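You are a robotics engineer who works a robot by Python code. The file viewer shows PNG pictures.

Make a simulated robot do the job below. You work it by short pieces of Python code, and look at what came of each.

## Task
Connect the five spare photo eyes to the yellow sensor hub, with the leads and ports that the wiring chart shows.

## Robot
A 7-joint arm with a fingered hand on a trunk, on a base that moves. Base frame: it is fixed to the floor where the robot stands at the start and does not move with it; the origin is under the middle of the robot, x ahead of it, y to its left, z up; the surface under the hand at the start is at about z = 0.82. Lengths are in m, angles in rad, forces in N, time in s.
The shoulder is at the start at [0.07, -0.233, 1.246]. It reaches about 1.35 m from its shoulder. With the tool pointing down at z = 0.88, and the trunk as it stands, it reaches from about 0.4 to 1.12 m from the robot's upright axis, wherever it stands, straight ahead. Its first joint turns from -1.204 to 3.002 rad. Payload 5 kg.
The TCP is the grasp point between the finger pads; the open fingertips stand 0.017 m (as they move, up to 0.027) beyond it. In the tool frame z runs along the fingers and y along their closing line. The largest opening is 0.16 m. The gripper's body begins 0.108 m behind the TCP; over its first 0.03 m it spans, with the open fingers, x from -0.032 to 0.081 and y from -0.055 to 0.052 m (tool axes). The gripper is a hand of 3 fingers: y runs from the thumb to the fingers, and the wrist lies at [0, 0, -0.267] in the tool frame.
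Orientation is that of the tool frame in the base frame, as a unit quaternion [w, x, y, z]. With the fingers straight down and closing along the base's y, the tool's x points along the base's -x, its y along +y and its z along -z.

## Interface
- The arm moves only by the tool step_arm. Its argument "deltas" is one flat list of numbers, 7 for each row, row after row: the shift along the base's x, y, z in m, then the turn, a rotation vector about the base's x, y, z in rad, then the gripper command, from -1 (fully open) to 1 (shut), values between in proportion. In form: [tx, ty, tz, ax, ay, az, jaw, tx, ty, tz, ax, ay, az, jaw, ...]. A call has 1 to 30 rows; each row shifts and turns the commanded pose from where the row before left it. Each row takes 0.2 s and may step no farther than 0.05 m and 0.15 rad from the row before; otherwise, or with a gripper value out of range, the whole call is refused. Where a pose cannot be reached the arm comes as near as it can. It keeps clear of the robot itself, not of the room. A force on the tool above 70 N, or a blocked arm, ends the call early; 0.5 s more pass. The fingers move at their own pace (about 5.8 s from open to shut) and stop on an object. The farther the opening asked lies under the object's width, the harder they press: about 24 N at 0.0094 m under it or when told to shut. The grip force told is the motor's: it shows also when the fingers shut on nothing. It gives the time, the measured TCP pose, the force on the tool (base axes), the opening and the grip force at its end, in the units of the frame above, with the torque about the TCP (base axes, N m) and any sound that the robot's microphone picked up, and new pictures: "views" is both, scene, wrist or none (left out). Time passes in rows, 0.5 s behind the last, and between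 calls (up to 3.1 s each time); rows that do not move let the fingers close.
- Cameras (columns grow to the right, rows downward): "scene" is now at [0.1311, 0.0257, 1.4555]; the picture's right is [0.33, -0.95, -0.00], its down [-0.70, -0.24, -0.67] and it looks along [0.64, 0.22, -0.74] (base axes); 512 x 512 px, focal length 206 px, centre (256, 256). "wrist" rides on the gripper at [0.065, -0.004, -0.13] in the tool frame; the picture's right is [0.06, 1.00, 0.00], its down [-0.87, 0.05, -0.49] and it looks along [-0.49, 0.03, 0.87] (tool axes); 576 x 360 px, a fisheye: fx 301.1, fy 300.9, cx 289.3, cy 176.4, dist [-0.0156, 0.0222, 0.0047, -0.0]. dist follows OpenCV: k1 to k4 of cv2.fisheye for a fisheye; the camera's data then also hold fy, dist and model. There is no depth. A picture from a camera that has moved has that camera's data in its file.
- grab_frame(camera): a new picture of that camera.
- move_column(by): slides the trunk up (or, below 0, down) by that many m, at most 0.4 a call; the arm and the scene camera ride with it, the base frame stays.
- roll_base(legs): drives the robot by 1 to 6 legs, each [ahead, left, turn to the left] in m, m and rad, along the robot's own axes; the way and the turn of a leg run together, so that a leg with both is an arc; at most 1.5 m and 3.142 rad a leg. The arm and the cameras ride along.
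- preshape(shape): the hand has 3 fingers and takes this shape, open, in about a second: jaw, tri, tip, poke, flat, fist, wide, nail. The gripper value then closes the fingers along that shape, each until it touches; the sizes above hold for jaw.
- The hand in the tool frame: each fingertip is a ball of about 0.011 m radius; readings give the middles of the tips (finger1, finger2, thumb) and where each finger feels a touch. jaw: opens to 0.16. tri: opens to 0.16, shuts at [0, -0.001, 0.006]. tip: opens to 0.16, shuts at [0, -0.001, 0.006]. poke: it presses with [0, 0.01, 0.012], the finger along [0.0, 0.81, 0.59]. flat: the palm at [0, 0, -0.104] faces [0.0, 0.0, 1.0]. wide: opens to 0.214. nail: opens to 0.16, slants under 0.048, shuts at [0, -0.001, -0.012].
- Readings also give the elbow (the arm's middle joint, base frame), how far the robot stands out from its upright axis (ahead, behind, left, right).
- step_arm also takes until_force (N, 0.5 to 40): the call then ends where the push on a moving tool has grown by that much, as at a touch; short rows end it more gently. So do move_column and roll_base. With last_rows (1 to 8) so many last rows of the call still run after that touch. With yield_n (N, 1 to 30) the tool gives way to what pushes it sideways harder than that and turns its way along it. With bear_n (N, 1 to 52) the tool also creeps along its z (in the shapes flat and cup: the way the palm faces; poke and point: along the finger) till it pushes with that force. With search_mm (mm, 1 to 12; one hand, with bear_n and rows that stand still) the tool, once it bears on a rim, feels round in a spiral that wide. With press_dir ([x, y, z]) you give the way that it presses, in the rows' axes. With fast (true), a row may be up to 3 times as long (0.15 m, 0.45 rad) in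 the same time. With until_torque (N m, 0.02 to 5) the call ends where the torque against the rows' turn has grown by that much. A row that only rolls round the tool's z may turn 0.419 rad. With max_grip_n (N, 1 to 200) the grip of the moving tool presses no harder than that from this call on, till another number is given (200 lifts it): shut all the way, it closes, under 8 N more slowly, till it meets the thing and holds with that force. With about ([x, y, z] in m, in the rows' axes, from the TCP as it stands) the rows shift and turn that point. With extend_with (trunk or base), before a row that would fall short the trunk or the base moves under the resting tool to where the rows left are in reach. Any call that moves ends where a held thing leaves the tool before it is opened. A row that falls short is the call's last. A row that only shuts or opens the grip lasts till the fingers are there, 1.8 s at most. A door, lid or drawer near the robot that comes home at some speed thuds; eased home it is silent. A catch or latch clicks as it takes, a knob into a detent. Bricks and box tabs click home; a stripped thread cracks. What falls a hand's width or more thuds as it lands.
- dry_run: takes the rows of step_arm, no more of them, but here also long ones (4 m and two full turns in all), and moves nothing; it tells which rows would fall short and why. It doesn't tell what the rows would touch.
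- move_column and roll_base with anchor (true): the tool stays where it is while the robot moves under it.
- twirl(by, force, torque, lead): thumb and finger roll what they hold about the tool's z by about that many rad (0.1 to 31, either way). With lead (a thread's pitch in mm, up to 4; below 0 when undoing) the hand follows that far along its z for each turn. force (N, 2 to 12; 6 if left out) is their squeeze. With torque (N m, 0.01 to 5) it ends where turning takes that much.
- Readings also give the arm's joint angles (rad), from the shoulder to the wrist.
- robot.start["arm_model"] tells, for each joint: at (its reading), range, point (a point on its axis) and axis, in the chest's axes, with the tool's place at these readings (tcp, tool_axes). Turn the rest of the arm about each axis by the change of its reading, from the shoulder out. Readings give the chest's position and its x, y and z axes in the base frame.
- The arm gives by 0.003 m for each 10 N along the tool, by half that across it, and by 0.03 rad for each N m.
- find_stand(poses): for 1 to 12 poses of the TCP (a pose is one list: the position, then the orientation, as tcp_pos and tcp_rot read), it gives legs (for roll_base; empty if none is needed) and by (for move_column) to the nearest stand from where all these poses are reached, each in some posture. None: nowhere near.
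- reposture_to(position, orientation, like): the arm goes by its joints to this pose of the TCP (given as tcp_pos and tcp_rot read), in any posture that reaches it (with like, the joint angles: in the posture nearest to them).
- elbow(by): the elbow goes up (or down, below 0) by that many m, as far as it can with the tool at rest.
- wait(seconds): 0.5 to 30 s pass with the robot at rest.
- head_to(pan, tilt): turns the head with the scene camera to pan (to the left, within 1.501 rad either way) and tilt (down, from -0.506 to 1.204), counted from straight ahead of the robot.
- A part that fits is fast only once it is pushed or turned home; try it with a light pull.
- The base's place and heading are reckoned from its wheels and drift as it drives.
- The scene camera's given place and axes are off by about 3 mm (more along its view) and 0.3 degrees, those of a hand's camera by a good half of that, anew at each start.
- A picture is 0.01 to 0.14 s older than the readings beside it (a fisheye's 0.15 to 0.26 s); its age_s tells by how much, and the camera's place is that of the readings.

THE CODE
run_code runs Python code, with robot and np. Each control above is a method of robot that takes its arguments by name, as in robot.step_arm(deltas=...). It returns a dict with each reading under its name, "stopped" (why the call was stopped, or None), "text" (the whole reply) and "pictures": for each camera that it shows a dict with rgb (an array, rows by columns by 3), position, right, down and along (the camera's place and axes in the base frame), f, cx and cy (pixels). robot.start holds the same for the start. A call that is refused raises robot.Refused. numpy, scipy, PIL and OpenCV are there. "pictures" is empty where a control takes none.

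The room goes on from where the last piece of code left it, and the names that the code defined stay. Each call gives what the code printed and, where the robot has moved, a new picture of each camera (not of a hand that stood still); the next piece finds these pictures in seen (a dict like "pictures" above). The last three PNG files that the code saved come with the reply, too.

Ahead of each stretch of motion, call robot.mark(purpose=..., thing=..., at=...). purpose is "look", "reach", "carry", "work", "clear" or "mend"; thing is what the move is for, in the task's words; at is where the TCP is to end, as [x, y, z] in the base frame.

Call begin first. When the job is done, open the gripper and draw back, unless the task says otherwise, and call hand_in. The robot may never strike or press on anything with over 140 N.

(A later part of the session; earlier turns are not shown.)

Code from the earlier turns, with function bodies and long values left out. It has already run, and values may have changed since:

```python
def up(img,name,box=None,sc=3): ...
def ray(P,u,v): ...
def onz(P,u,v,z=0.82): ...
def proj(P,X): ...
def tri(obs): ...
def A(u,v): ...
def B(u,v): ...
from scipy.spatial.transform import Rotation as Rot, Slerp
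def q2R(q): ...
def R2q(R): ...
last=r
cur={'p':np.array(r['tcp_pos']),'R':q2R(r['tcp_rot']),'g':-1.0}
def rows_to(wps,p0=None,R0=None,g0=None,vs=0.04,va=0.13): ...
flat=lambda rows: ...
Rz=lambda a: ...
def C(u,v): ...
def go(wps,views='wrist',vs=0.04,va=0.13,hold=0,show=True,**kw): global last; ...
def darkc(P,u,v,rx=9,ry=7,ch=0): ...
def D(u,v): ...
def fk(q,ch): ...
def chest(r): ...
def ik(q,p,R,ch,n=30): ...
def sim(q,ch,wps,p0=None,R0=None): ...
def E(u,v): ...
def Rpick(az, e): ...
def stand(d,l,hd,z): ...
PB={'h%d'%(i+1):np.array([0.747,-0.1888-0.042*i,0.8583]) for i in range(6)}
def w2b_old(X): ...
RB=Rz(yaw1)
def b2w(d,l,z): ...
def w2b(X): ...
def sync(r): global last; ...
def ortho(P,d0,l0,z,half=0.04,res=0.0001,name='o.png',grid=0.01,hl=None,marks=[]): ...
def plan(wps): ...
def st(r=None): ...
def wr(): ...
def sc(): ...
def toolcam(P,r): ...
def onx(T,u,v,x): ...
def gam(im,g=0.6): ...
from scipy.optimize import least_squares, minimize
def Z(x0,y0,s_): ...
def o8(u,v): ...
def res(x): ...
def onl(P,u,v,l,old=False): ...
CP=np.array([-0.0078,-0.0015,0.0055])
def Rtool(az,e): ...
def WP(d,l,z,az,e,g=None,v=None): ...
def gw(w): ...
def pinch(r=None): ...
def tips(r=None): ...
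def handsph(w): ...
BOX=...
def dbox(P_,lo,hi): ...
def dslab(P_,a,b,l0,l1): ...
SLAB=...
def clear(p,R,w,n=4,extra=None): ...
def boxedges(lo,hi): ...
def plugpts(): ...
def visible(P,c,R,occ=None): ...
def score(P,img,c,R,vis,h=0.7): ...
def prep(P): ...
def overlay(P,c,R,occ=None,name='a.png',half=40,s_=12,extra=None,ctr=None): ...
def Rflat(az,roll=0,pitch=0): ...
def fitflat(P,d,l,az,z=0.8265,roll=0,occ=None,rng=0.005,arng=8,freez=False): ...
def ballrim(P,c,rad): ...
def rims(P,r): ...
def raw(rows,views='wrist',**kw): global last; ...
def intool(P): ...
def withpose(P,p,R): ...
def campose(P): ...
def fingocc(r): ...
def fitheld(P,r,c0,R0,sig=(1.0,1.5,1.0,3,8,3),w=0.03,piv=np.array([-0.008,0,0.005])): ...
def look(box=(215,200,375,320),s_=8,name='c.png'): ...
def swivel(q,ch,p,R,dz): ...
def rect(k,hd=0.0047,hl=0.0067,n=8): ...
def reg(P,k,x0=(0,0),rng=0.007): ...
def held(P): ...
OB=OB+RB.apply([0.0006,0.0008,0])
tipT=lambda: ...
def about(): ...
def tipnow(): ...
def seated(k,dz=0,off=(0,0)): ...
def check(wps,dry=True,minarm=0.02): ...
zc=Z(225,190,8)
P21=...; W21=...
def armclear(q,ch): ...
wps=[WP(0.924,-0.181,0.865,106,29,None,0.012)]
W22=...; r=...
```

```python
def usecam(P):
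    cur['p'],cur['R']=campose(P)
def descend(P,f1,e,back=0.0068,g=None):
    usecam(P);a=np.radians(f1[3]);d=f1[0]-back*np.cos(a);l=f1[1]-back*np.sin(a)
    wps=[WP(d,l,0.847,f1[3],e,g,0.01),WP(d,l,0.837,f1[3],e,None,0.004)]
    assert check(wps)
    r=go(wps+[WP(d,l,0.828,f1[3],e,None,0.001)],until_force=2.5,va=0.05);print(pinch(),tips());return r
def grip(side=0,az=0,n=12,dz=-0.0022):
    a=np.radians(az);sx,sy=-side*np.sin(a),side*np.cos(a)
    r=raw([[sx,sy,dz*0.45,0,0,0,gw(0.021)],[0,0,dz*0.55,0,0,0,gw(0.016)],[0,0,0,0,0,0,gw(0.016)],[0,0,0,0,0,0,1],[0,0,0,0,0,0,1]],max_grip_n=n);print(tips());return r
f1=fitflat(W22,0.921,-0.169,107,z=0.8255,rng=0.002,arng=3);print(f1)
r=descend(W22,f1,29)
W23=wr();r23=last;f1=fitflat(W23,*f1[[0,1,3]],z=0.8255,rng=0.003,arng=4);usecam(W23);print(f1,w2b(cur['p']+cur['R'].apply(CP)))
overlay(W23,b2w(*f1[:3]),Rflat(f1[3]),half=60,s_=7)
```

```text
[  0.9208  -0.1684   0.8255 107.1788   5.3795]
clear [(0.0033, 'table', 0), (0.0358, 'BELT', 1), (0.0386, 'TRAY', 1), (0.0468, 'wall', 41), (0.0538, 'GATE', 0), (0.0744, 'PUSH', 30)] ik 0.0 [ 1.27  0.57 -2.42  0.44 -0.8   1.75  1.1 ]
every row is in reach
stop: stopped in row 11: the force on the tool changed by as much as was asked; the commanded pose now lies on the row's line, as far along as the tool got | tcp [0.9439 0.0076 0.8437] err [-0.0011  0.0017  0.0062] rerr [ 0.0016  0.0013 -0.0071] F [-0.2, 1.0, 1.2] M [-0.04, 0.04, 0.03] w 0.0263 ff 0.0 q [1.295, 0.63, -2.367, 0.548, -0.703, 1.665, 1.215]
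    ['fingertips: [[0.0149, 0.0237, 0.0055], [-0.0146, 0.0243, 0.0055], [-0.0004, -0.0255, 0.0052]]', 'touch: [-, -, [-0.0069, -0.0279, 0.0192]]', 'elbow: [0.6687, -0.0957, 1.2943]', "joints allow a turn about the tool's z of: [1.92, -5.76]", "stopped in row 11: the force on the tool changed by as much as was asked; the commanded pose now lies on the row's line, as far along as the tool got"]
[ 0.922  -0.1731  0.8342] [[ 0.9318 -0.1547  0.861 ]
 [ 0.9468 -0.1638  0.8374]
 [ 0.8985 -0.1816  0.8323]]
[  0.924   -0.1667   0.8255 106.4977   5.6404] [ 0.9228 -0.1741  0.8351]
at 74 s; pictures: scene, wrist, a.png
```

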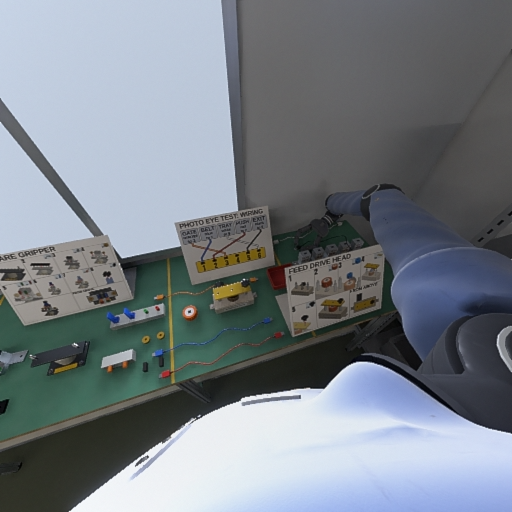

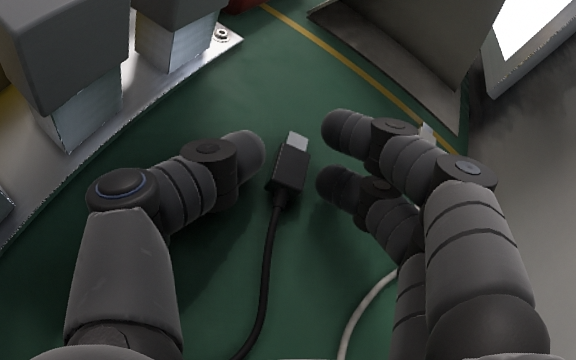

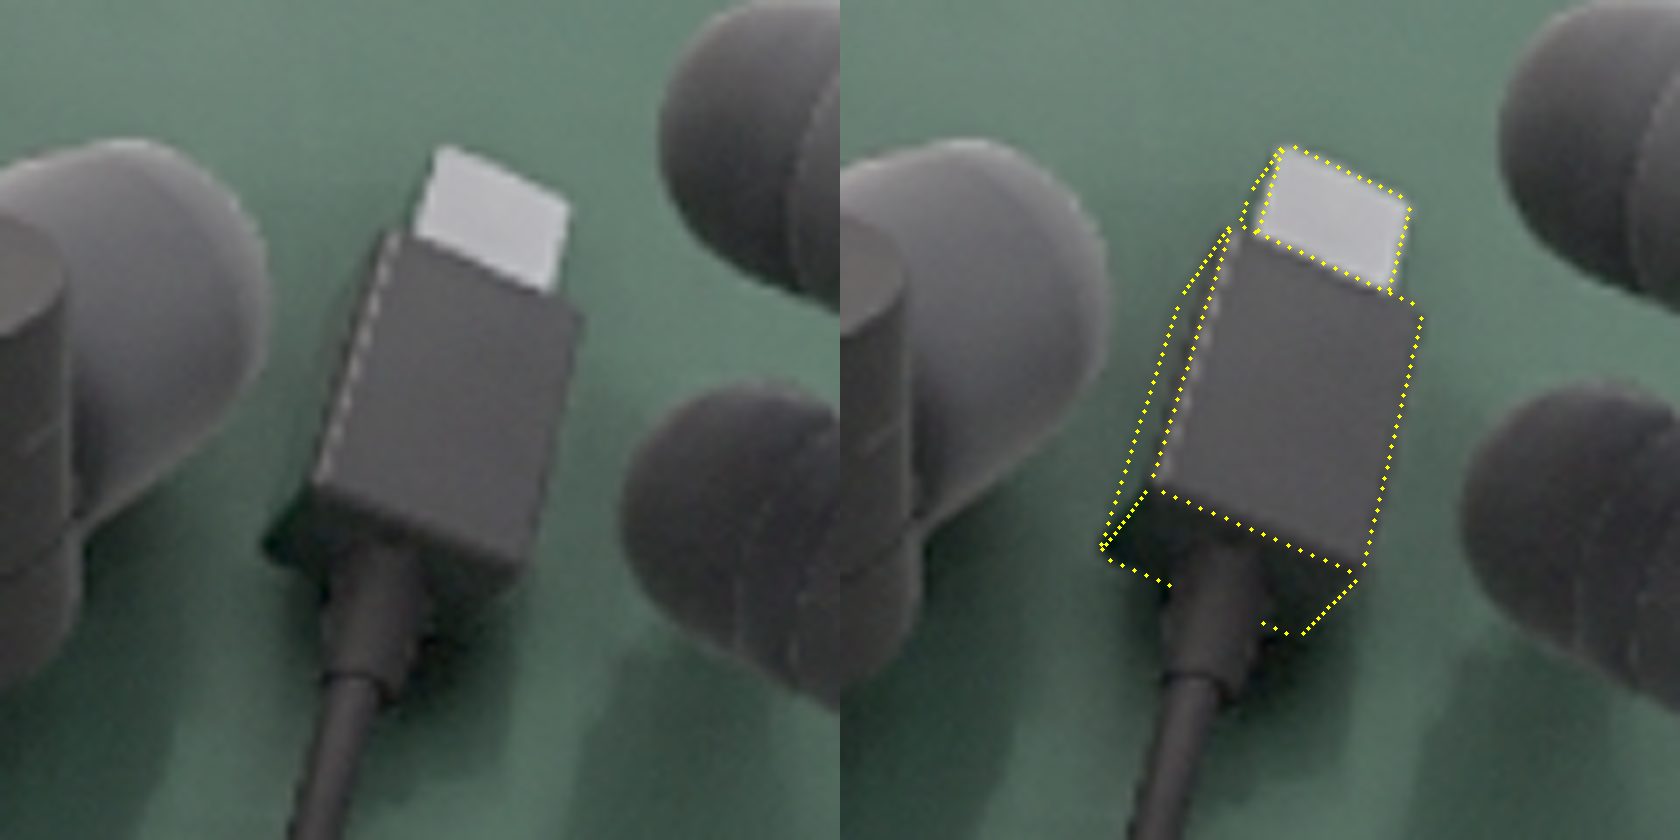

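```python
def prior(P,f1,side,dz=-0.0022):
    p_,R_=campose(P);a=np.radians(f1[3])
    c=R_.inv().apply(b2w(*f1[:3])-p_-[0,0,dz]);R0=R_.inv()*Rflat(f1[3])
    y=R0.inv().apply(c-CP)[1];return c+R0.apply([0,-0.0028-y,0]),R0
c0,R0=prior(W23,f1,0)
r=grip(-0.0015,f1[3],11,-0.0026)
robot.mark(purpose="carry", thing="black lead's plug to photo eye EXIT", at=list(b2w(0.805,-0.444,0.93)))
r=raw([[0,-0.002,0.007,0,0,0,1]]*5+[[0,0,0,0,0,0,1]])
W24=wr();r24=last
hc,hR=fitheld(W24,r24,c0,R0);overlay(intool(W24),hc,hR,fingocc(r24),half=42,s_=10)
print(hR.inv().apply(np.array(r24['touch'][1:])-hc))
```

```text
wrist_force: [0.3, -0.6, 1.5] | mean force: [-0.06, -0.62, 0.85] | moment: [0.05, -0.03, 0.01] | width: 0.0137 | finger_force: 11.0 | fingertips: [[0.0142, 0.011, 0.0026], [-0.0152, 0.0181, 0.0057], [0.0006, -0.0139, 0.0027]] | touch: [-, [-0.0122, 0.0108, 0.006], [-0.0042, -0.0062, 0.0042]] | joint angles: [1.288, 0.623, -2.367, 0.531, -0.695, 1.674, 1.222]
pinch [ 0.9253 -0.1735  0.8324] Fb [ 0.1823 -0.6456  1.5   ]
[[ 0.9255 -0.1634  0.8558]
 [ 0.9452 -0.1669  0.8329]
 [ 0.9116 -0.1787  0.8364]]
wrist_force: [0.5, 0.3, -0.1] | moment: [0.02, -0.01, 0.02] | width: 0.0122 | finger_force: 10.9 | fingertips: [[0.0149, 0.0103, 0.0047], [-0.0152, 0.0181, 0.0057], [0.0006, -0.0139, 0.0027]] | touch: [-, [-0.012, 0.0106, 0.0059], [-0.0042, -0.0066, 0.0042]] | joint angles: [1.361, 0.663, -2.391, 0.616, -0.731, 1.655, 1.206]
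pinch [ 0.9237 -0.1827  0.8673] Fb [ 0.5473  0.201  -0.1   ]
-6.365 [ 0.7 -1.3  1.1  1.7  3.1 -3. ] tip [-0.0023  0.0071  0.0375]
-6.268 [ 0.3 -1.3  1.9  4.4  3.1  0.3] tip [-0.0009  0.0053  0.0368]
-6.211 [ 0.8 -1.5  0.9  3.4  3.1 -3. ] tip [-0.0024  0.0071  0.0376]
[[-0.0063 -0.0086  0.0071]
 [-0.0087  0.0102  0.0078]]
at 78 s; pictures: scene, wrist, a.png
```

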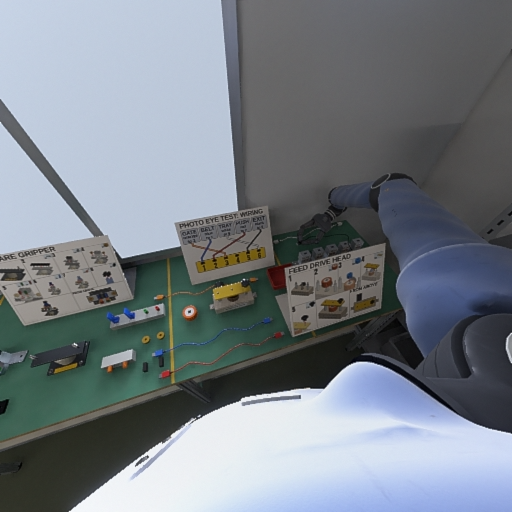

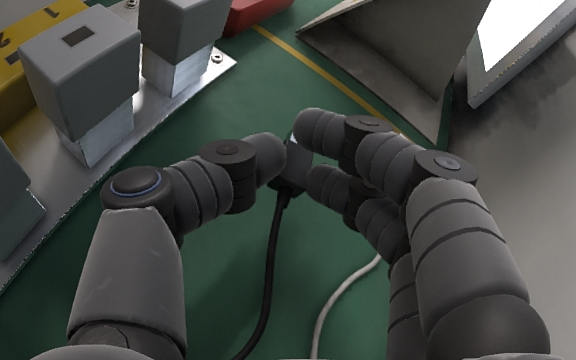

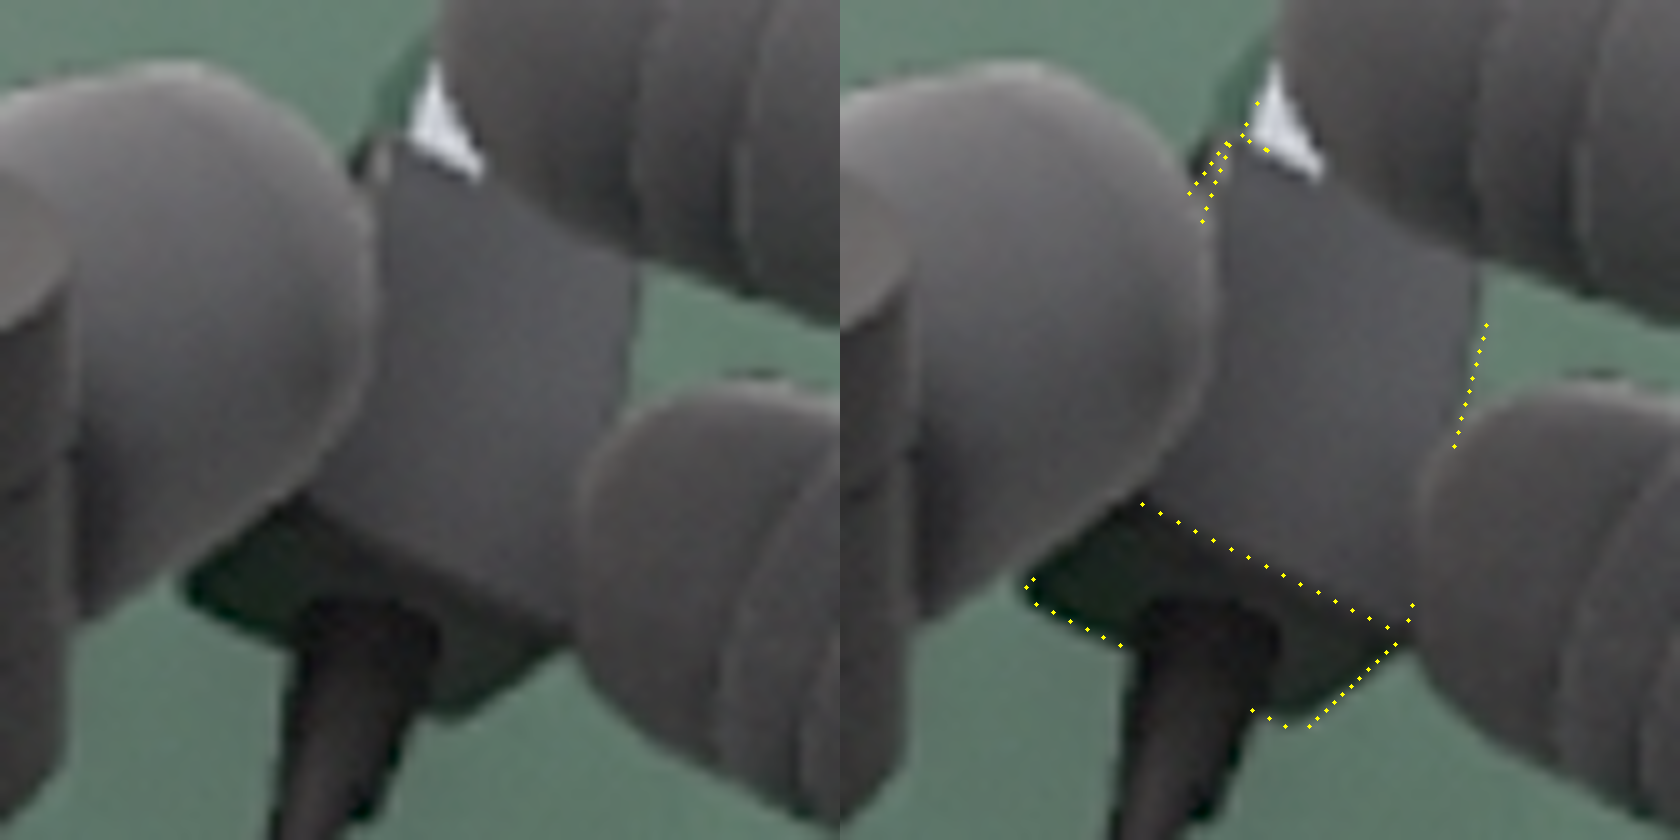

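```python
hw,ht=0.0087,0.006
FE=dict(rbl=[(-0.013,hw,-ht)],rbr=[(-0.013,-hw,-ht)],ftl=[(0.013,hw,ht)],ftr=[(0.013,-hw,ht)],rtr=[(-0.013,-hw,ht)],rtl=[(-0.013,hw,ht)],ttl=[(0.025,0.006,0.004)],
 right=[(-0.013,-hw,ht),(0.013,-hw,ht)],rear=[(-0.013,-hw,ht),(-0.013,hw,ht)],front=[(0.013,-hw,ht),(0.013,hw,ht)],tipl=[(0.013,0.006,0.004),(0.025,0.006,0.004)],axis=[(-0.013,0,0),(-0.023,0,0)],rel=[(-0.023,0,0)])
def fitman(P,r,c0,R0,zf,pts,sig=(1.5,1.5,1.0,4,7,3),piv=np.array([-0.008,0,0.005])):
    Q=intool(P);sig=np.array(sig);T=np.array(r['touch'][1:])
    def pose(x):
        y=x*sig;R=R0*Rot.from_rotvec(np.radians(y[3:]));return c0+R0.apply(piv+y[:3]*1e-3)-R.apply(piv),R
    def res(x):
        c,R=pose(x);o=list(x)
        t=R.inv().apply(T-c);o+=[(t[:,1].mean())/0.001,(t[:,2].mean()-0.0062)/0.0007]
        for k,u,v in pts:
            m=proj(Q,R.apply(FE[k])+c);p=np.array(zf(u,v))
            if len(m)==1:o+=list((m[0]-p)/0.8)
            else:t=m[1]-m[0];t/=np.linalg.norm(t);o.append((t[0]*(p-m[0])[1]-t[1]*(p-m[0])[0])/0.5)
        return o
    f=least_squares(res,np.zeros(6));c,R=pose(f.x);print(np.round(f.x*sig,1),'tip',c+R.apply([0.025,0,0]),'res',np.round(f.fun[6:],1));return c,R
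zf=overlay(intool(W24),hc,hR,fingocc(r24),half=42,s_=10)
hc,hR=fitman(W24,r24,c0,R0,zf,[('rbl',178,598),('rbr',452,727),('ftl',380,125),('right',640,270),('right',628,390),('rear',310,500),('rear',560,630),('tipl',408,140),('tipl',433,62),('axis',332,810)])
wps=[WP(0.925,-0.22,0.98,108,42,None,0.02),WP(0.88,-0.36,1.10,140,80,None,0.025),WP(0.84,-0.47,1.05,175,105,None,0.02),WP(0.815,-0.447,0.965,180,114,None,0.012)]
if check(wps):
    r=go(wps,hold=1,va=0.1);st()
    W25=wr();r25=last;P25=look((245,170,405,290));up(gam(W25['rgb']),'b.png',None,2.5)
    zf=overlay(intool(W25),hc,hR,None,half=42,s_=10);held(W25)
```

```text
[ 0.5 -1.5  1.8  6.   4.1  0.4] tip [-0.0014  0.0051  0.0371] res [ 1.1  0.7 -0.  -0.2  0.9  0.5  0.  -0.1 -0.5  1.4  0.5 -0.5 -0.6  0.3 -0.4]
clear [(0.0398, 'EXIT', 10), (0.0401, 'TRAY', 1), (0.042, 'BELT', 1), (0.0486, 'wall', 40), (0.0545, 'table', 20), (0.0581, 'PUSH', 10)] ik 0.0 [ 2.18  1.48 -2.57  1.67 -0.77 -0.06 -0.23]
every row is in reach
stop: None | tcp [ 0.8831 -0.2843  0.9656] err [ 0.001  -0.0011 -0.0013] rerr [-0.0033  0.003   0.003 ] F [0.1, 0.7, 0.2] M [0.03, 0.02, 0.0] w 0.0111 ff 11.0 q [1.824, 1.504, -2.161, 1.665, -0.822, -0.084, -0.262]
    ['fingertips: [[0.0145, 0.0087, 0.0044], [-0.0144, 0.0174, 0.006], [-0.0006, -0.0153, 0.004]]', 'touch: [-, [-0.0113, 0.0107, 0.0057], [-0.0045, -0.0054, 0.0037]]', 'elbow: [0.3495, -0.4125, 1.4459]', "joints allow a turn about the tool's z of: [3.142, -2.618]"]
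bench tcp [ 0.8064 -0.4499  0.9656] elbow [ 0.2582 -0.4759  1.4459] chest z 1.4466
tip [ 0.8198 -0.4449  0.9318] axis [-0.0192 -0.009  -0.9998] wide [-0.1031 -0.9946  0.011 ]
at 86 s; pictures: scene, wrist, c.png, b.png, a.png
```

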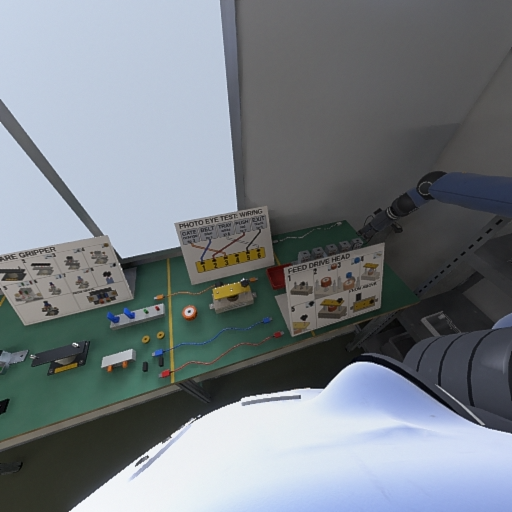

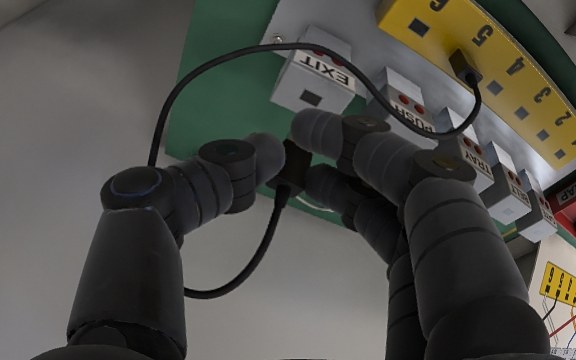

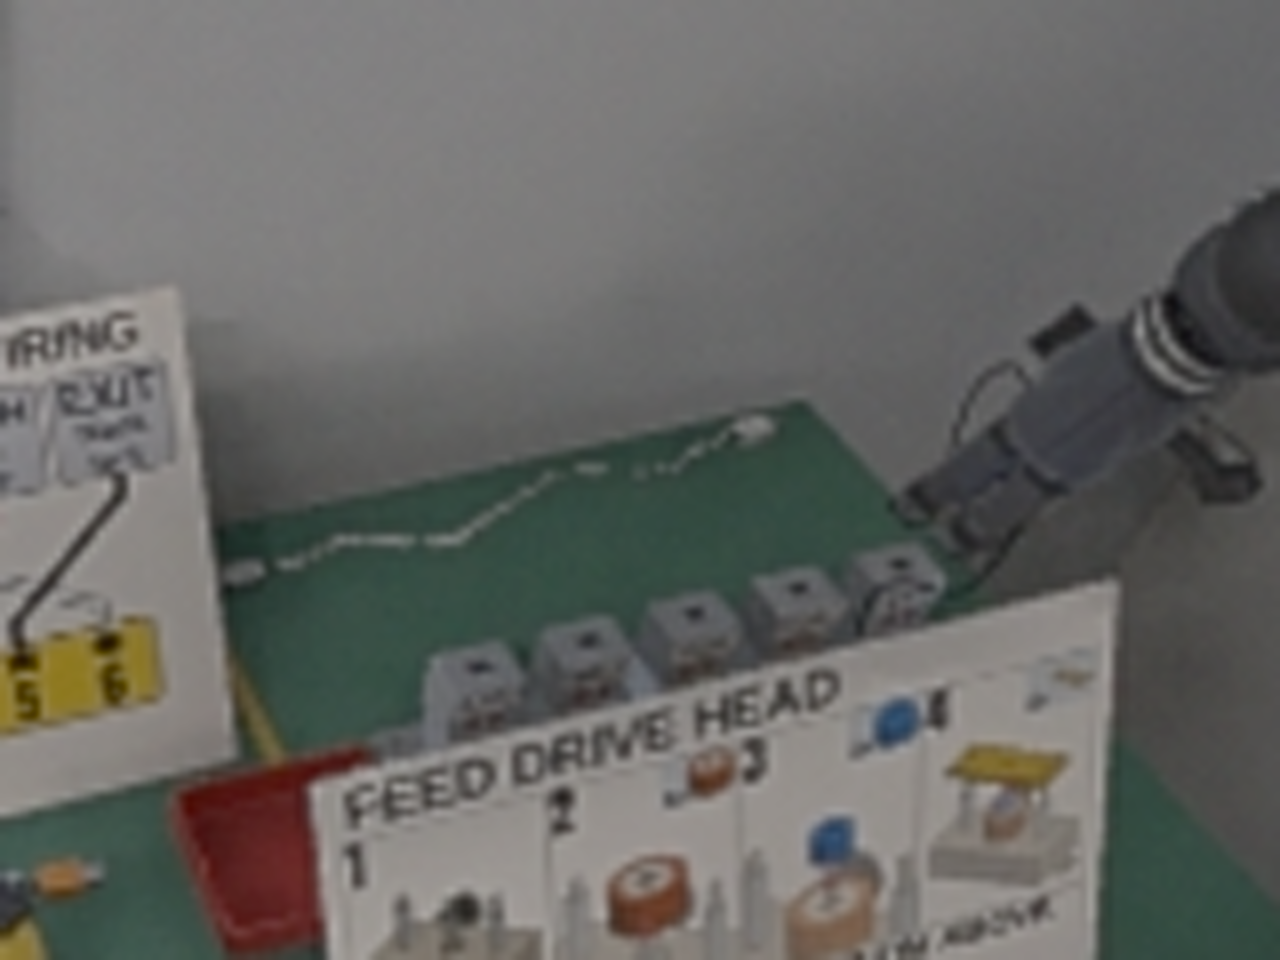

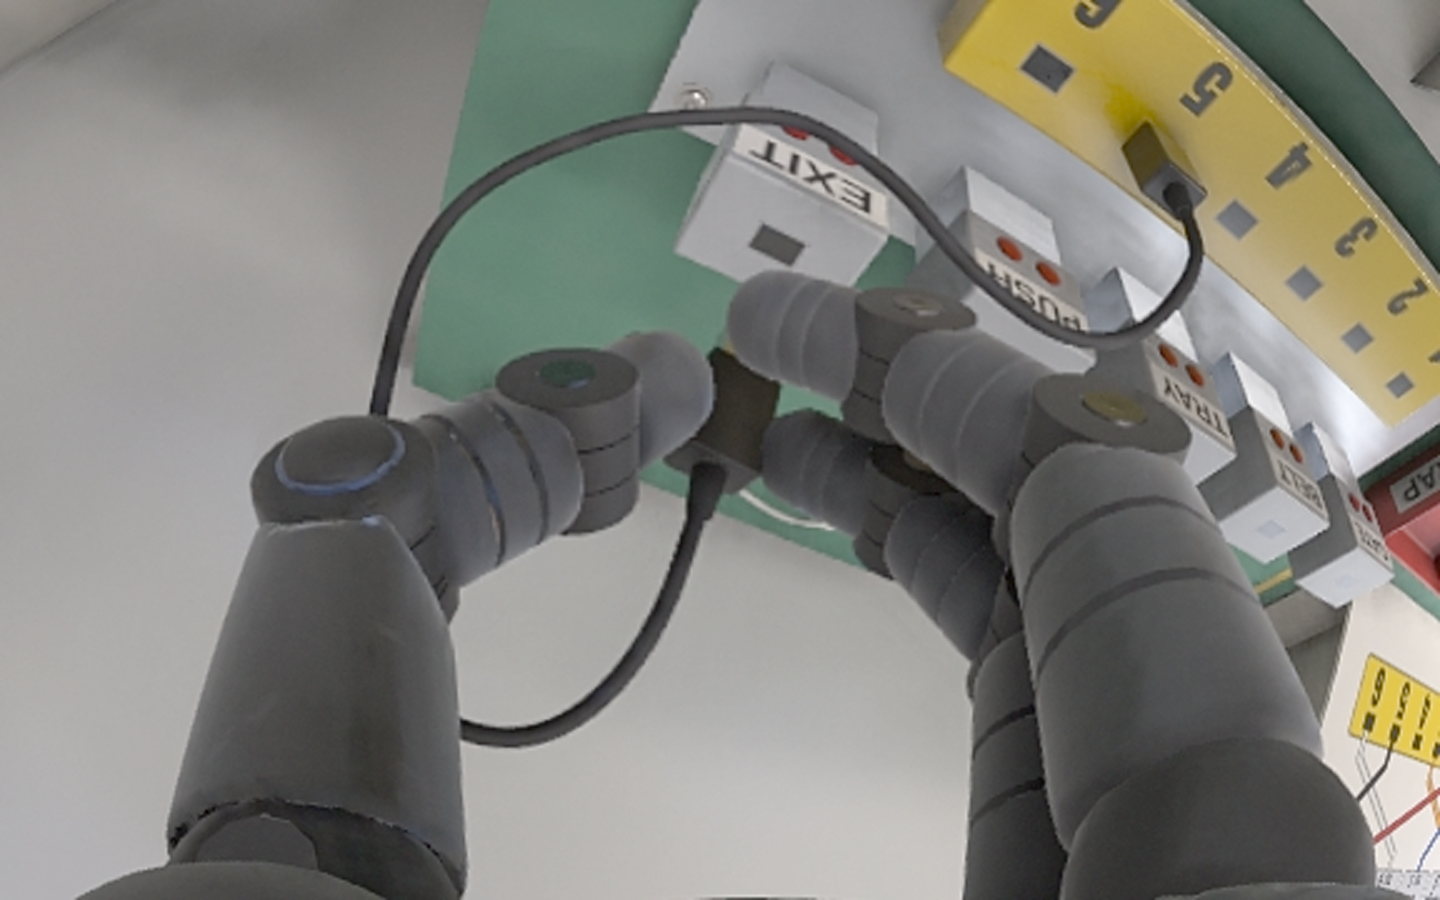

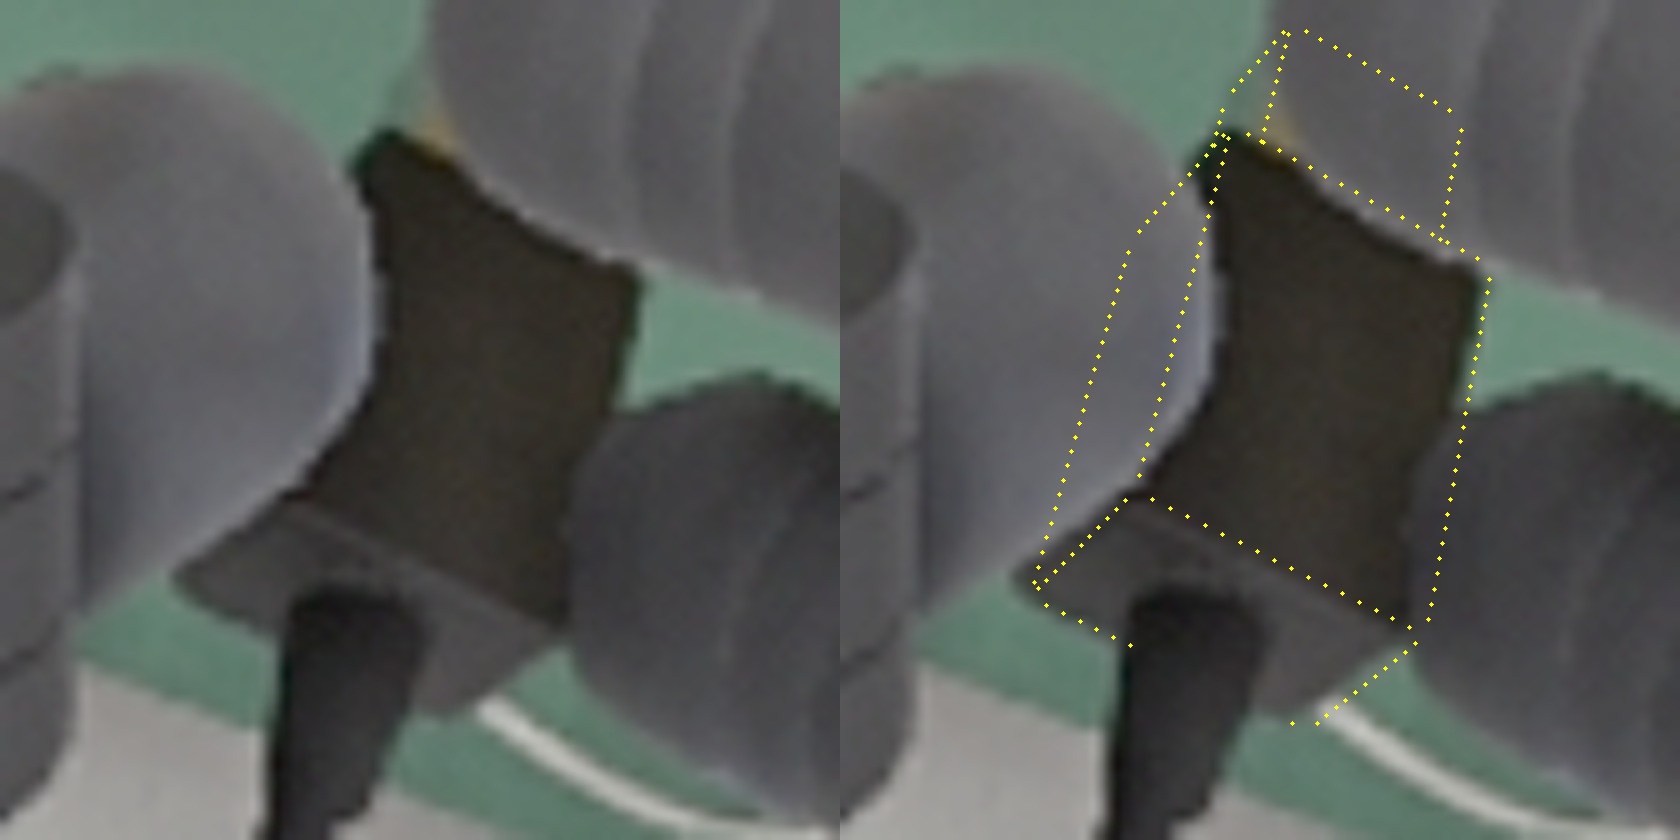

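```python
hc,hR=fitman(W25,r25,hc,hR,zf,[('rbl',165,583),('rbr',440,725),('ftl',383,122),('ftr',642,272),('right',617,400),('rear',300,500),('rear',550,628),('tipl',415,140),('axis',322,815)],sig=(1,1,1,3,4,3))
def enter(P,k,ref=None,depth=0.005,dpitch=0,bias=(0,0)):
    o=reg(P,ref or k);print('reg',o);usecam(P);tp,Rp=held(P)
    w=Rp.apply([0,1,0]);ax=Rp.apply([1,0,0]);sg=-np.sign(w[1])
    rv=np.array([-ax[1]*0.7,np.radians(dpitch),-sg*w[0]*0.9])
    dl=PB[k]+[o[0]+bias[0],o[1]+bias[1],0.005]-tp;print('shift',dl,'turn',np.degrees(rv))
    n=int(np.ceil(np.linalg.norm(dl)/0.005));g=cur['g']
    rows=[list(dl/n)+list(rv/n)+[g]]*n+[[0,0,0,0,0,0,g]]+[[0,0,-0.001,0,0,0,g]]*int(round((0.005+depth)*1000))
    r=raw(rows,about=about(),until_force=3);print('tip - port',tipnow()-PB[k]);return r
robot.mark(purpose="work", thing="black lead's plug into photo eye EXIT", at=list(b2w(0.803,-0.447,0.925)))
r=enter(W25,'EXIT')
W26=wr();r26=last;held(W26)
zf=overlay(intool(W26),hc,hR,None,half=42,s_=10)
```

```text
[-0.6  0.8  0.3  2.6 -0.6 -0.1] tip [-0.0007  0.0044  0.0363] res [ 0.   1.1  0.6  0.7  0.7  0.7  0.3 -0.5  0.  -0.3 -0.1 -0.7  0.4  0.5 -0.4]
reg [-0.0054 -0.0016  7.128 ]
tip [ 0.8191 -0.4458  0.9324] axis [-0.0292 -0.0067 -0.9996] wide [-0.1486 -0.9888  0.0109]
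shift [-0.0083  0.0005 -0.0246] turn [0.2676 0.     7.6625]
wrist_force: [1.0, -0.3, 1.4] | moment: [-0.01, -0.02, 0.01] | width: 0.0111 | finger_force: 10.8 | fingertips: [[0.0145, 0.0087, 0.0044], [-0.0144, 0.0174, 0.006], [-0.0006, -0.0153, 0.004]] | touch: [-, [-0.0124, 0.01, 0.006], [-0.0037, -0.0066, 0.0042]] | joint angles: [1.766, 1.499, -2.175, 1.625, -0.742, -0.003, -0.407] | stopped in row 17: the force on the tool changed by as much as was asked; the commanded pose now lies on the row's line, as far along as the tool got
pinch [ 0.8081 -0.4476  0.934 ] Fb [ 0.9261 -0.482   1.4   ]
tip - port [-0.0041 -0.0004 -0.0004]
tip [ 0.8117 -0.444   0.9006] axis [-0.0245 -0.0007 -0.9997] wide [-0.0173 -0.9998  0.0011]
at 90 s; pictures: scene, wrist, a.png
```

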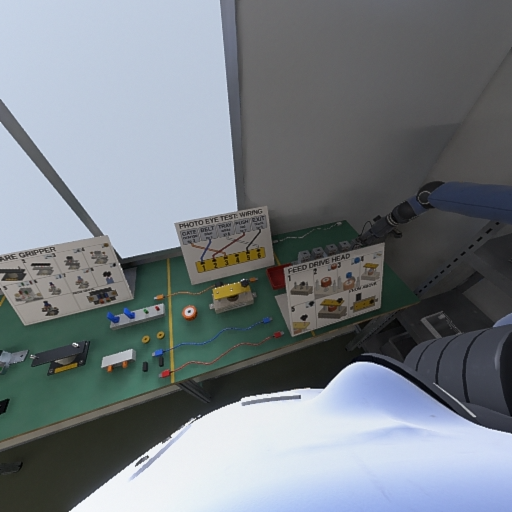

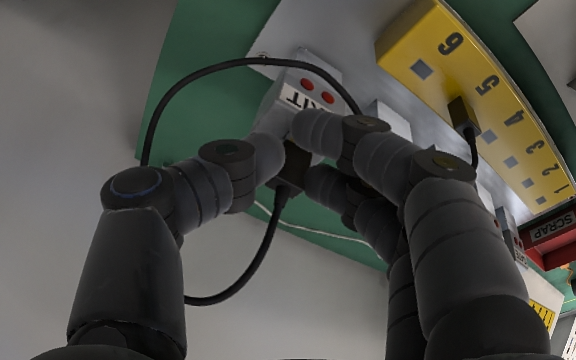

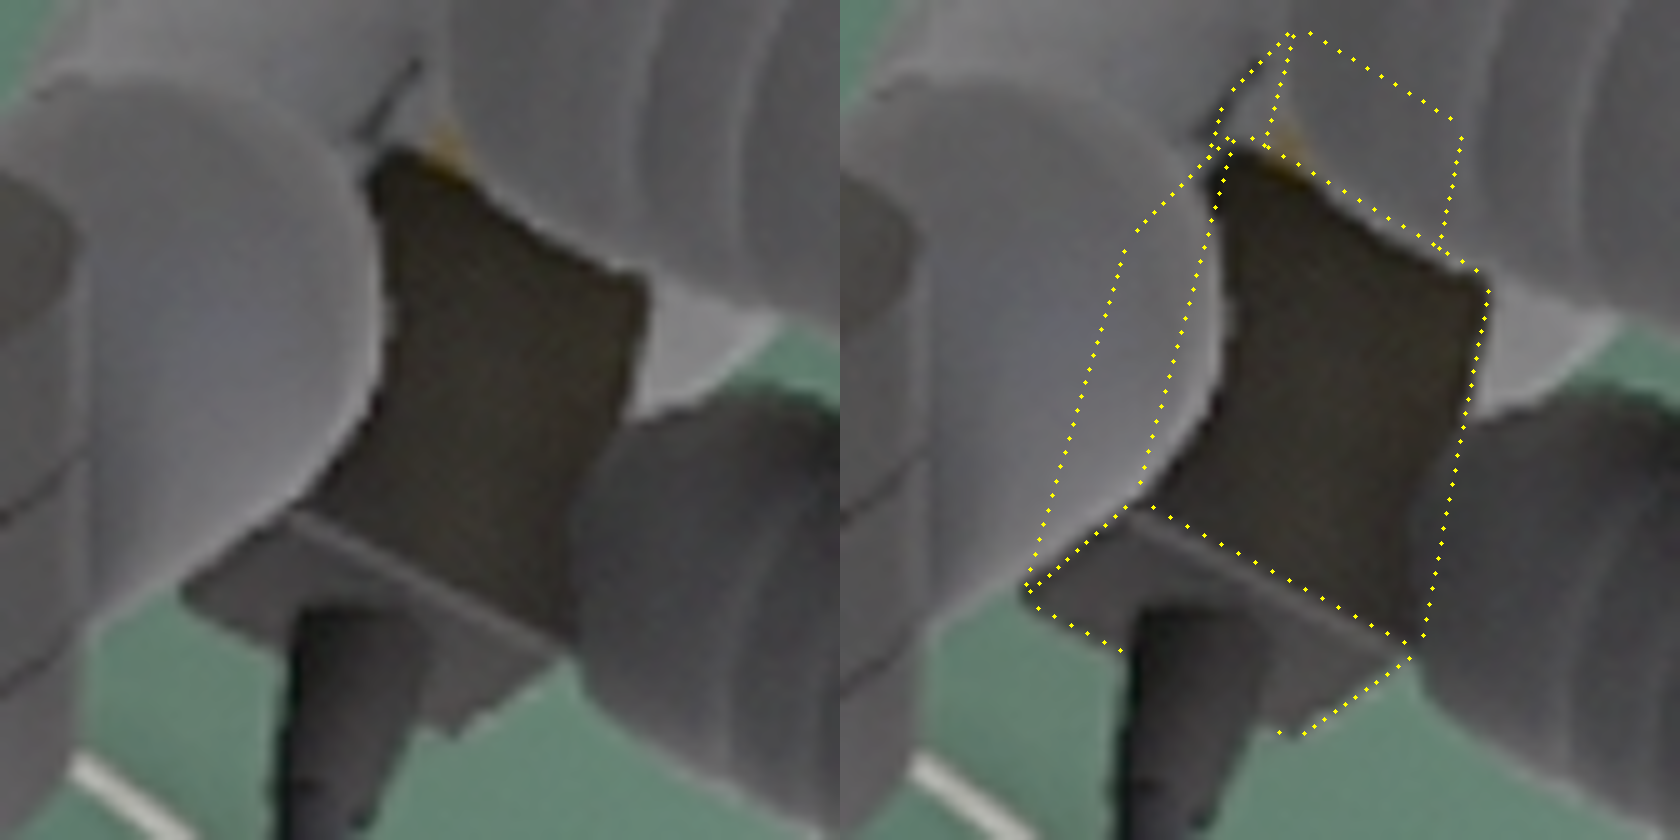

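```python
def pnp(P,ks,extra=[],x0=(0,0)):
    ob=[]
    for k in ks:
        o=reg(P,k,x0);print(' ',k,o)
        if o[2]>4.5:ob.append((PB[k],proj(P,b2w(*(PB[k]+[o[0],o[1],0])))[0]))
    ob+=extra
    def cam(x):
        Q=dict(P);R=Rot.from_rotvec(x[3:]*0.004);Q['position']=P['position']+RB.apply(x[:3]*0.003)
        for k in('right','down','along'):Q[k]=R.apply(P[k])
        return Q
    f=least_squares(lambda x:np.r_[x,np.concatenate([(proj(cam(x),b2w(*X))[0]-uv)/0.6 for X,uv in ob])],np.zeros(6))
    print('cam shift',f.x[:3]*0.003,'rot',f.x[3:]*0.004,'res',np.round(f.fun[6:]*0.6,1));return cam(f.x)
Q25=pnp(W25,['EXIT','h6','h4','h3','h2'],x0=(-0.003,0));held(Q25)
Q26=pnp(W26,['h6','h4','h3','h2'],x0=(-0.003,0));held(Q26)
X,_=rect('EXIT',n=14)
p,R=campose(Q26)
zf=overlay(Q26,p+R.apply(hc),R*hR,None,half=42,s_=10,extra=RB.apply(X)+OB)
```

```text
EXIT [-0.0054 -0.0016  7.128 ]
  h6 [-0.0039 -0.002   8.2728]
  h4 [-0.004  -0.0031  6.0639]
  h3 [-0.0041 -0.0037  5.7018]
  h2 [-0.0042 -0.0043  5.6117]
cam shift [0.0031 0.001  0.0026] rot [ 0.0005 -0.0014 -0.0005] res [ 0.   0.2  0.1 -0.2 -0.  -0.1 -0.   0.  -0.1  0.1]
tip [ 0.8224 -0.4449  0.9352] axis [-0.0278 -0.0065 -0.9996] wide [-0.1491 -0.9888  0.0105]
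  h6 [-0.0024 -0.0009  6.8549]
  h4 [-0.0029 -0.001   4.6911]
  h3 [-0.003  -0.0013  4.4551]
  h2 [-0.0032 -0.0013  4.6272]
cam shift [0.0021 0.0008 0.0001] rot [ 0.0007 -0.0005 -0.0026] res [ 0.2 -0.1 -0.2  0.1 -0.2  0.1]
tip [ 0.814  -0.4435  0.9008] axis [-0.0238 -0.     -0.9997] wide [-0.0199 -0.9998  0.0005]
at 90 s; pictures: a.png
```

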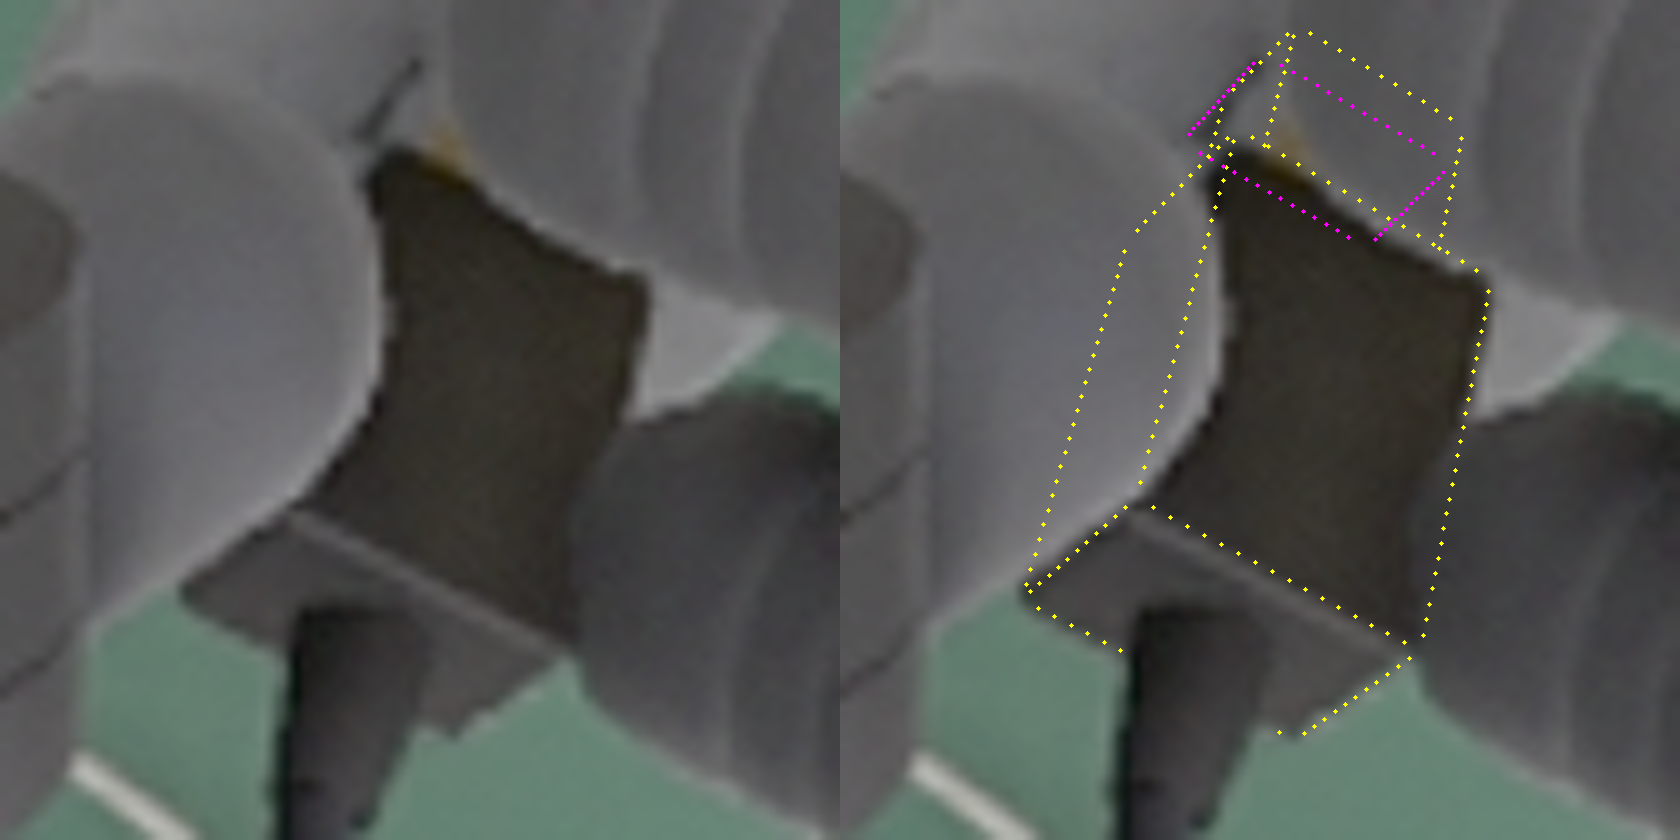

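```python
g=cur['g']
r=raw([[0.0006,-0.0002,0.0001,0,0,0,g]]*3+[[0,0,0,0,0,0,g]]+[[0,0,-0.001,0,0,0,g]]*5,until_force=3);print(tipnow()-PB['EXIT'])
W27=wr();Q=pnp(W27,['h6','h4','h3','h2'],x0=(-0.003,0));held(Q);p,R=campose(Q)
zf=overlay(Q,p+R.apply(hc),R*hR,None,half=42,s_=10,extra=RB.apply(X)+OB)
```

```text
wrist_force: [-0.4, -0.5, 1.5] | moment: [0.0, -0.01, -0.02] | width: 0.0111 | finger_force: 10.7 | fingertips: [[0.0145, 0.0087, 0.0044], [-0.0144, 0.0174, 0.006], [-0.0006, -0.0153, 0.004]] | touch: [-, [-0.0122, 0.0087, 0.0056], [-0.0038, -0.0068, 0.004]] | joint angles: [1.763, 1.496, -2.173, 1.621, -0.74, -0.002, -0.405] | stopped in row 7: the force on the tool changed by as much as was asked; the commanded pose now lies on the row's line, as far along as the tool got
pinch [ 0.8101 -0.4475  0.9319] Fb [-0.4866 -0.4162  1.5   ]
[-0.0021 -0.0003 -0.0025]
  h6 [-0.0014 -0.0015  6.9214]
  h4 [-0.0018 -0.0016  4.785 ]
  h3 [-0.0018 -0.002   4.5904]
  h2 [-0.0019 -0.002   4.7521]
cam shift [0.0012 0.0012 0.0003] rot [ 0.0007 -0.0003 -0.0016] res [ 0.2 -0.1 -0.2  0.   0.1  0.1 -0.1  0. ]
tip [ 0.8157 -0.4437  0.9006] axis [-0.0233 -0.0005 -0.9997] wide [-0.0207 -0.9998  0.001 ]
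at 92 s; pictures: scene, wrist, a.png
```

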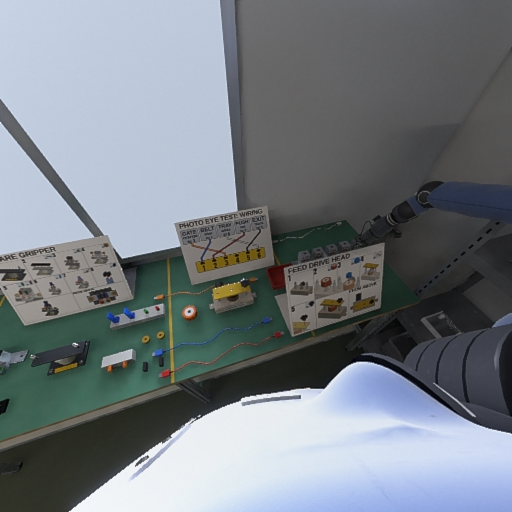

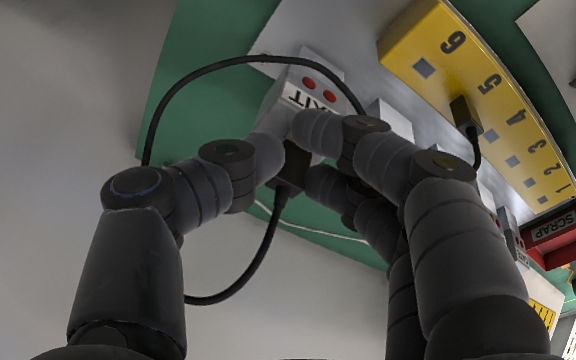

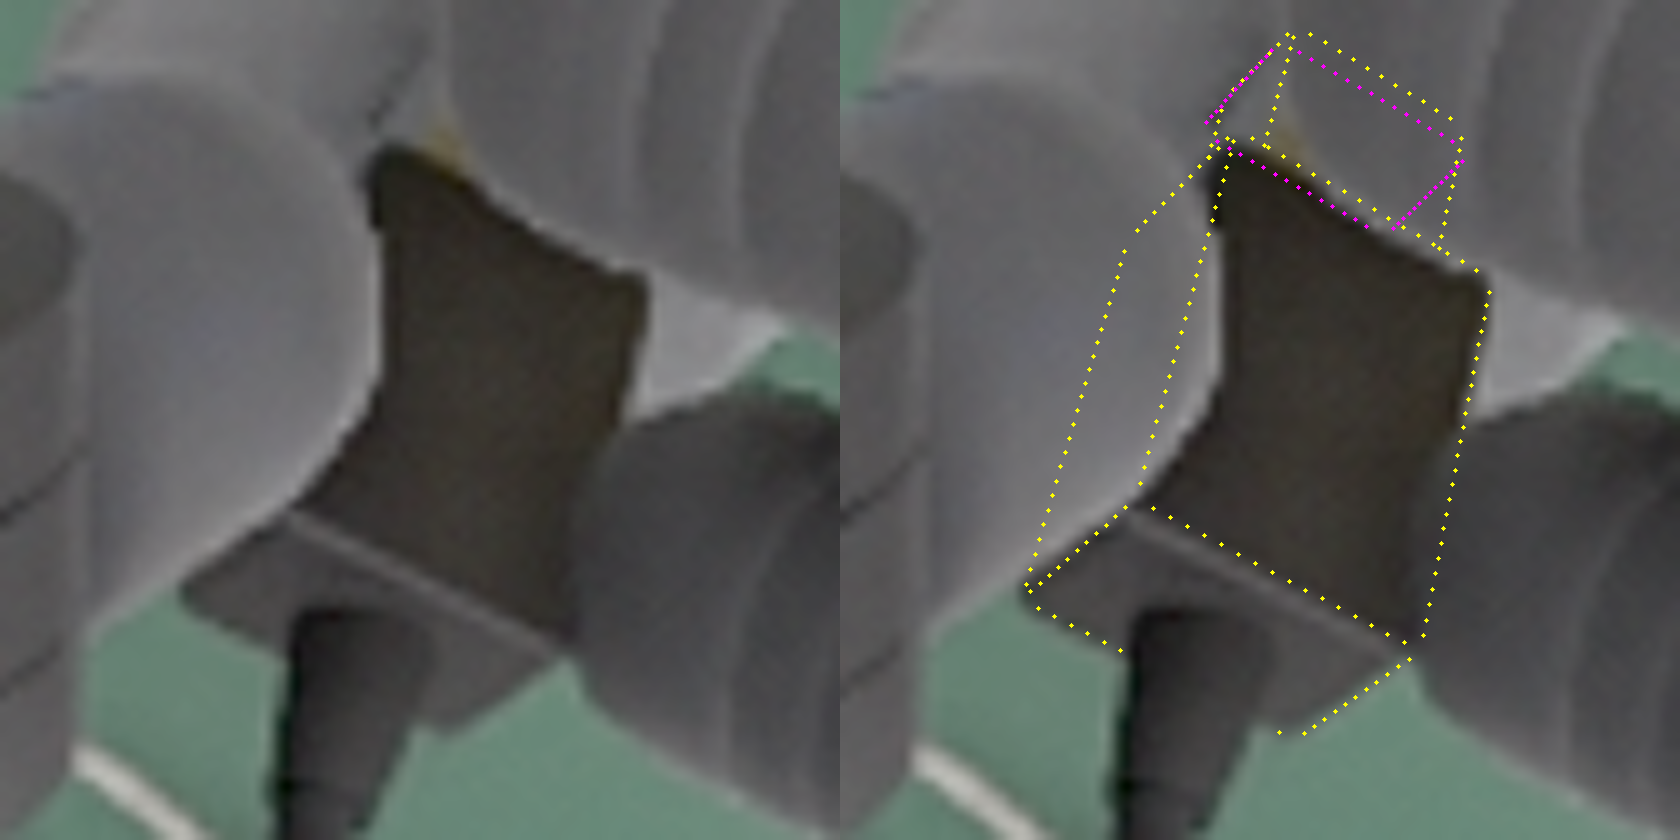

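```python
R_=np.radians
r=raw([[-0.0002,0.0003,0.001,0,R_(3),R_(-1.2),g]]*2+[[0,0,0,0,0,0,g]]+[[0.00005,0,-0.001,0,0,0,g]]*7,until_force=3,about=about());print(tipnow()-PB['EXIT'])
W27=wr();Q=pnp(W27,['h6','h4','h3','h2'],x0=(-0.003,0));held(Q);p,R=campose(Q)
zf=overlay(Q,p+R.apply(hc),R*hR,None,half=42,s_=10,extra=RB.apply(X)+OB)
```

```text
wrist_force: [1.2, 0.2, 0.7] | moment: [0.03, 0.0, -0.02] | width: 0.0111 | finger_force: 11.3 | fingertips: [[0.0145, 0.0087, 0.0044], [-0.0144, 0.0174, 0.006], [-0.0006, -0.0153, 0.004]] | touch: [-, [-0.0118, 0.0084, 0.0061], [-0.0046, -0.007, 0.0048]] | joint angles: [1.766, 1.433, -2.159, 1.573, -0.86, 0.021, -0.34] | stopped in row 8: the force on the tool changed by as much as was asked; the commanded pose now lies on the row's line, as far along as the tool got
pinch [ 0.813  -0.4479  0.9329] Fb [ 1.2162 -0.0283  0.7   ]
[-0.0024 -0.0008 -0.0018]
  h6 [-0.0018 -0.0006  8.015 ]
  h4 [-0.0021 -0.0003  6.0435]
  h3 [-0.0021  0.      5.761 ]
  h2 [-0.0023  0.0002  5.7203]
cam shift [ 0.0018  0.001  -0.0007] rot [-0.0001 -0.0006 -0.0015] res [ 0.1 -0.  -0.   0.1 -0.1 -0.1 -0.1  0. ]
tip [ 0.815  -0.4441  0.9003] axis [-0.1305  0.0026 -0.9914] wide [-0.0577 -0.9983  0.005 ]
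at 94 s; pictures: scene, wrist, a.png
```

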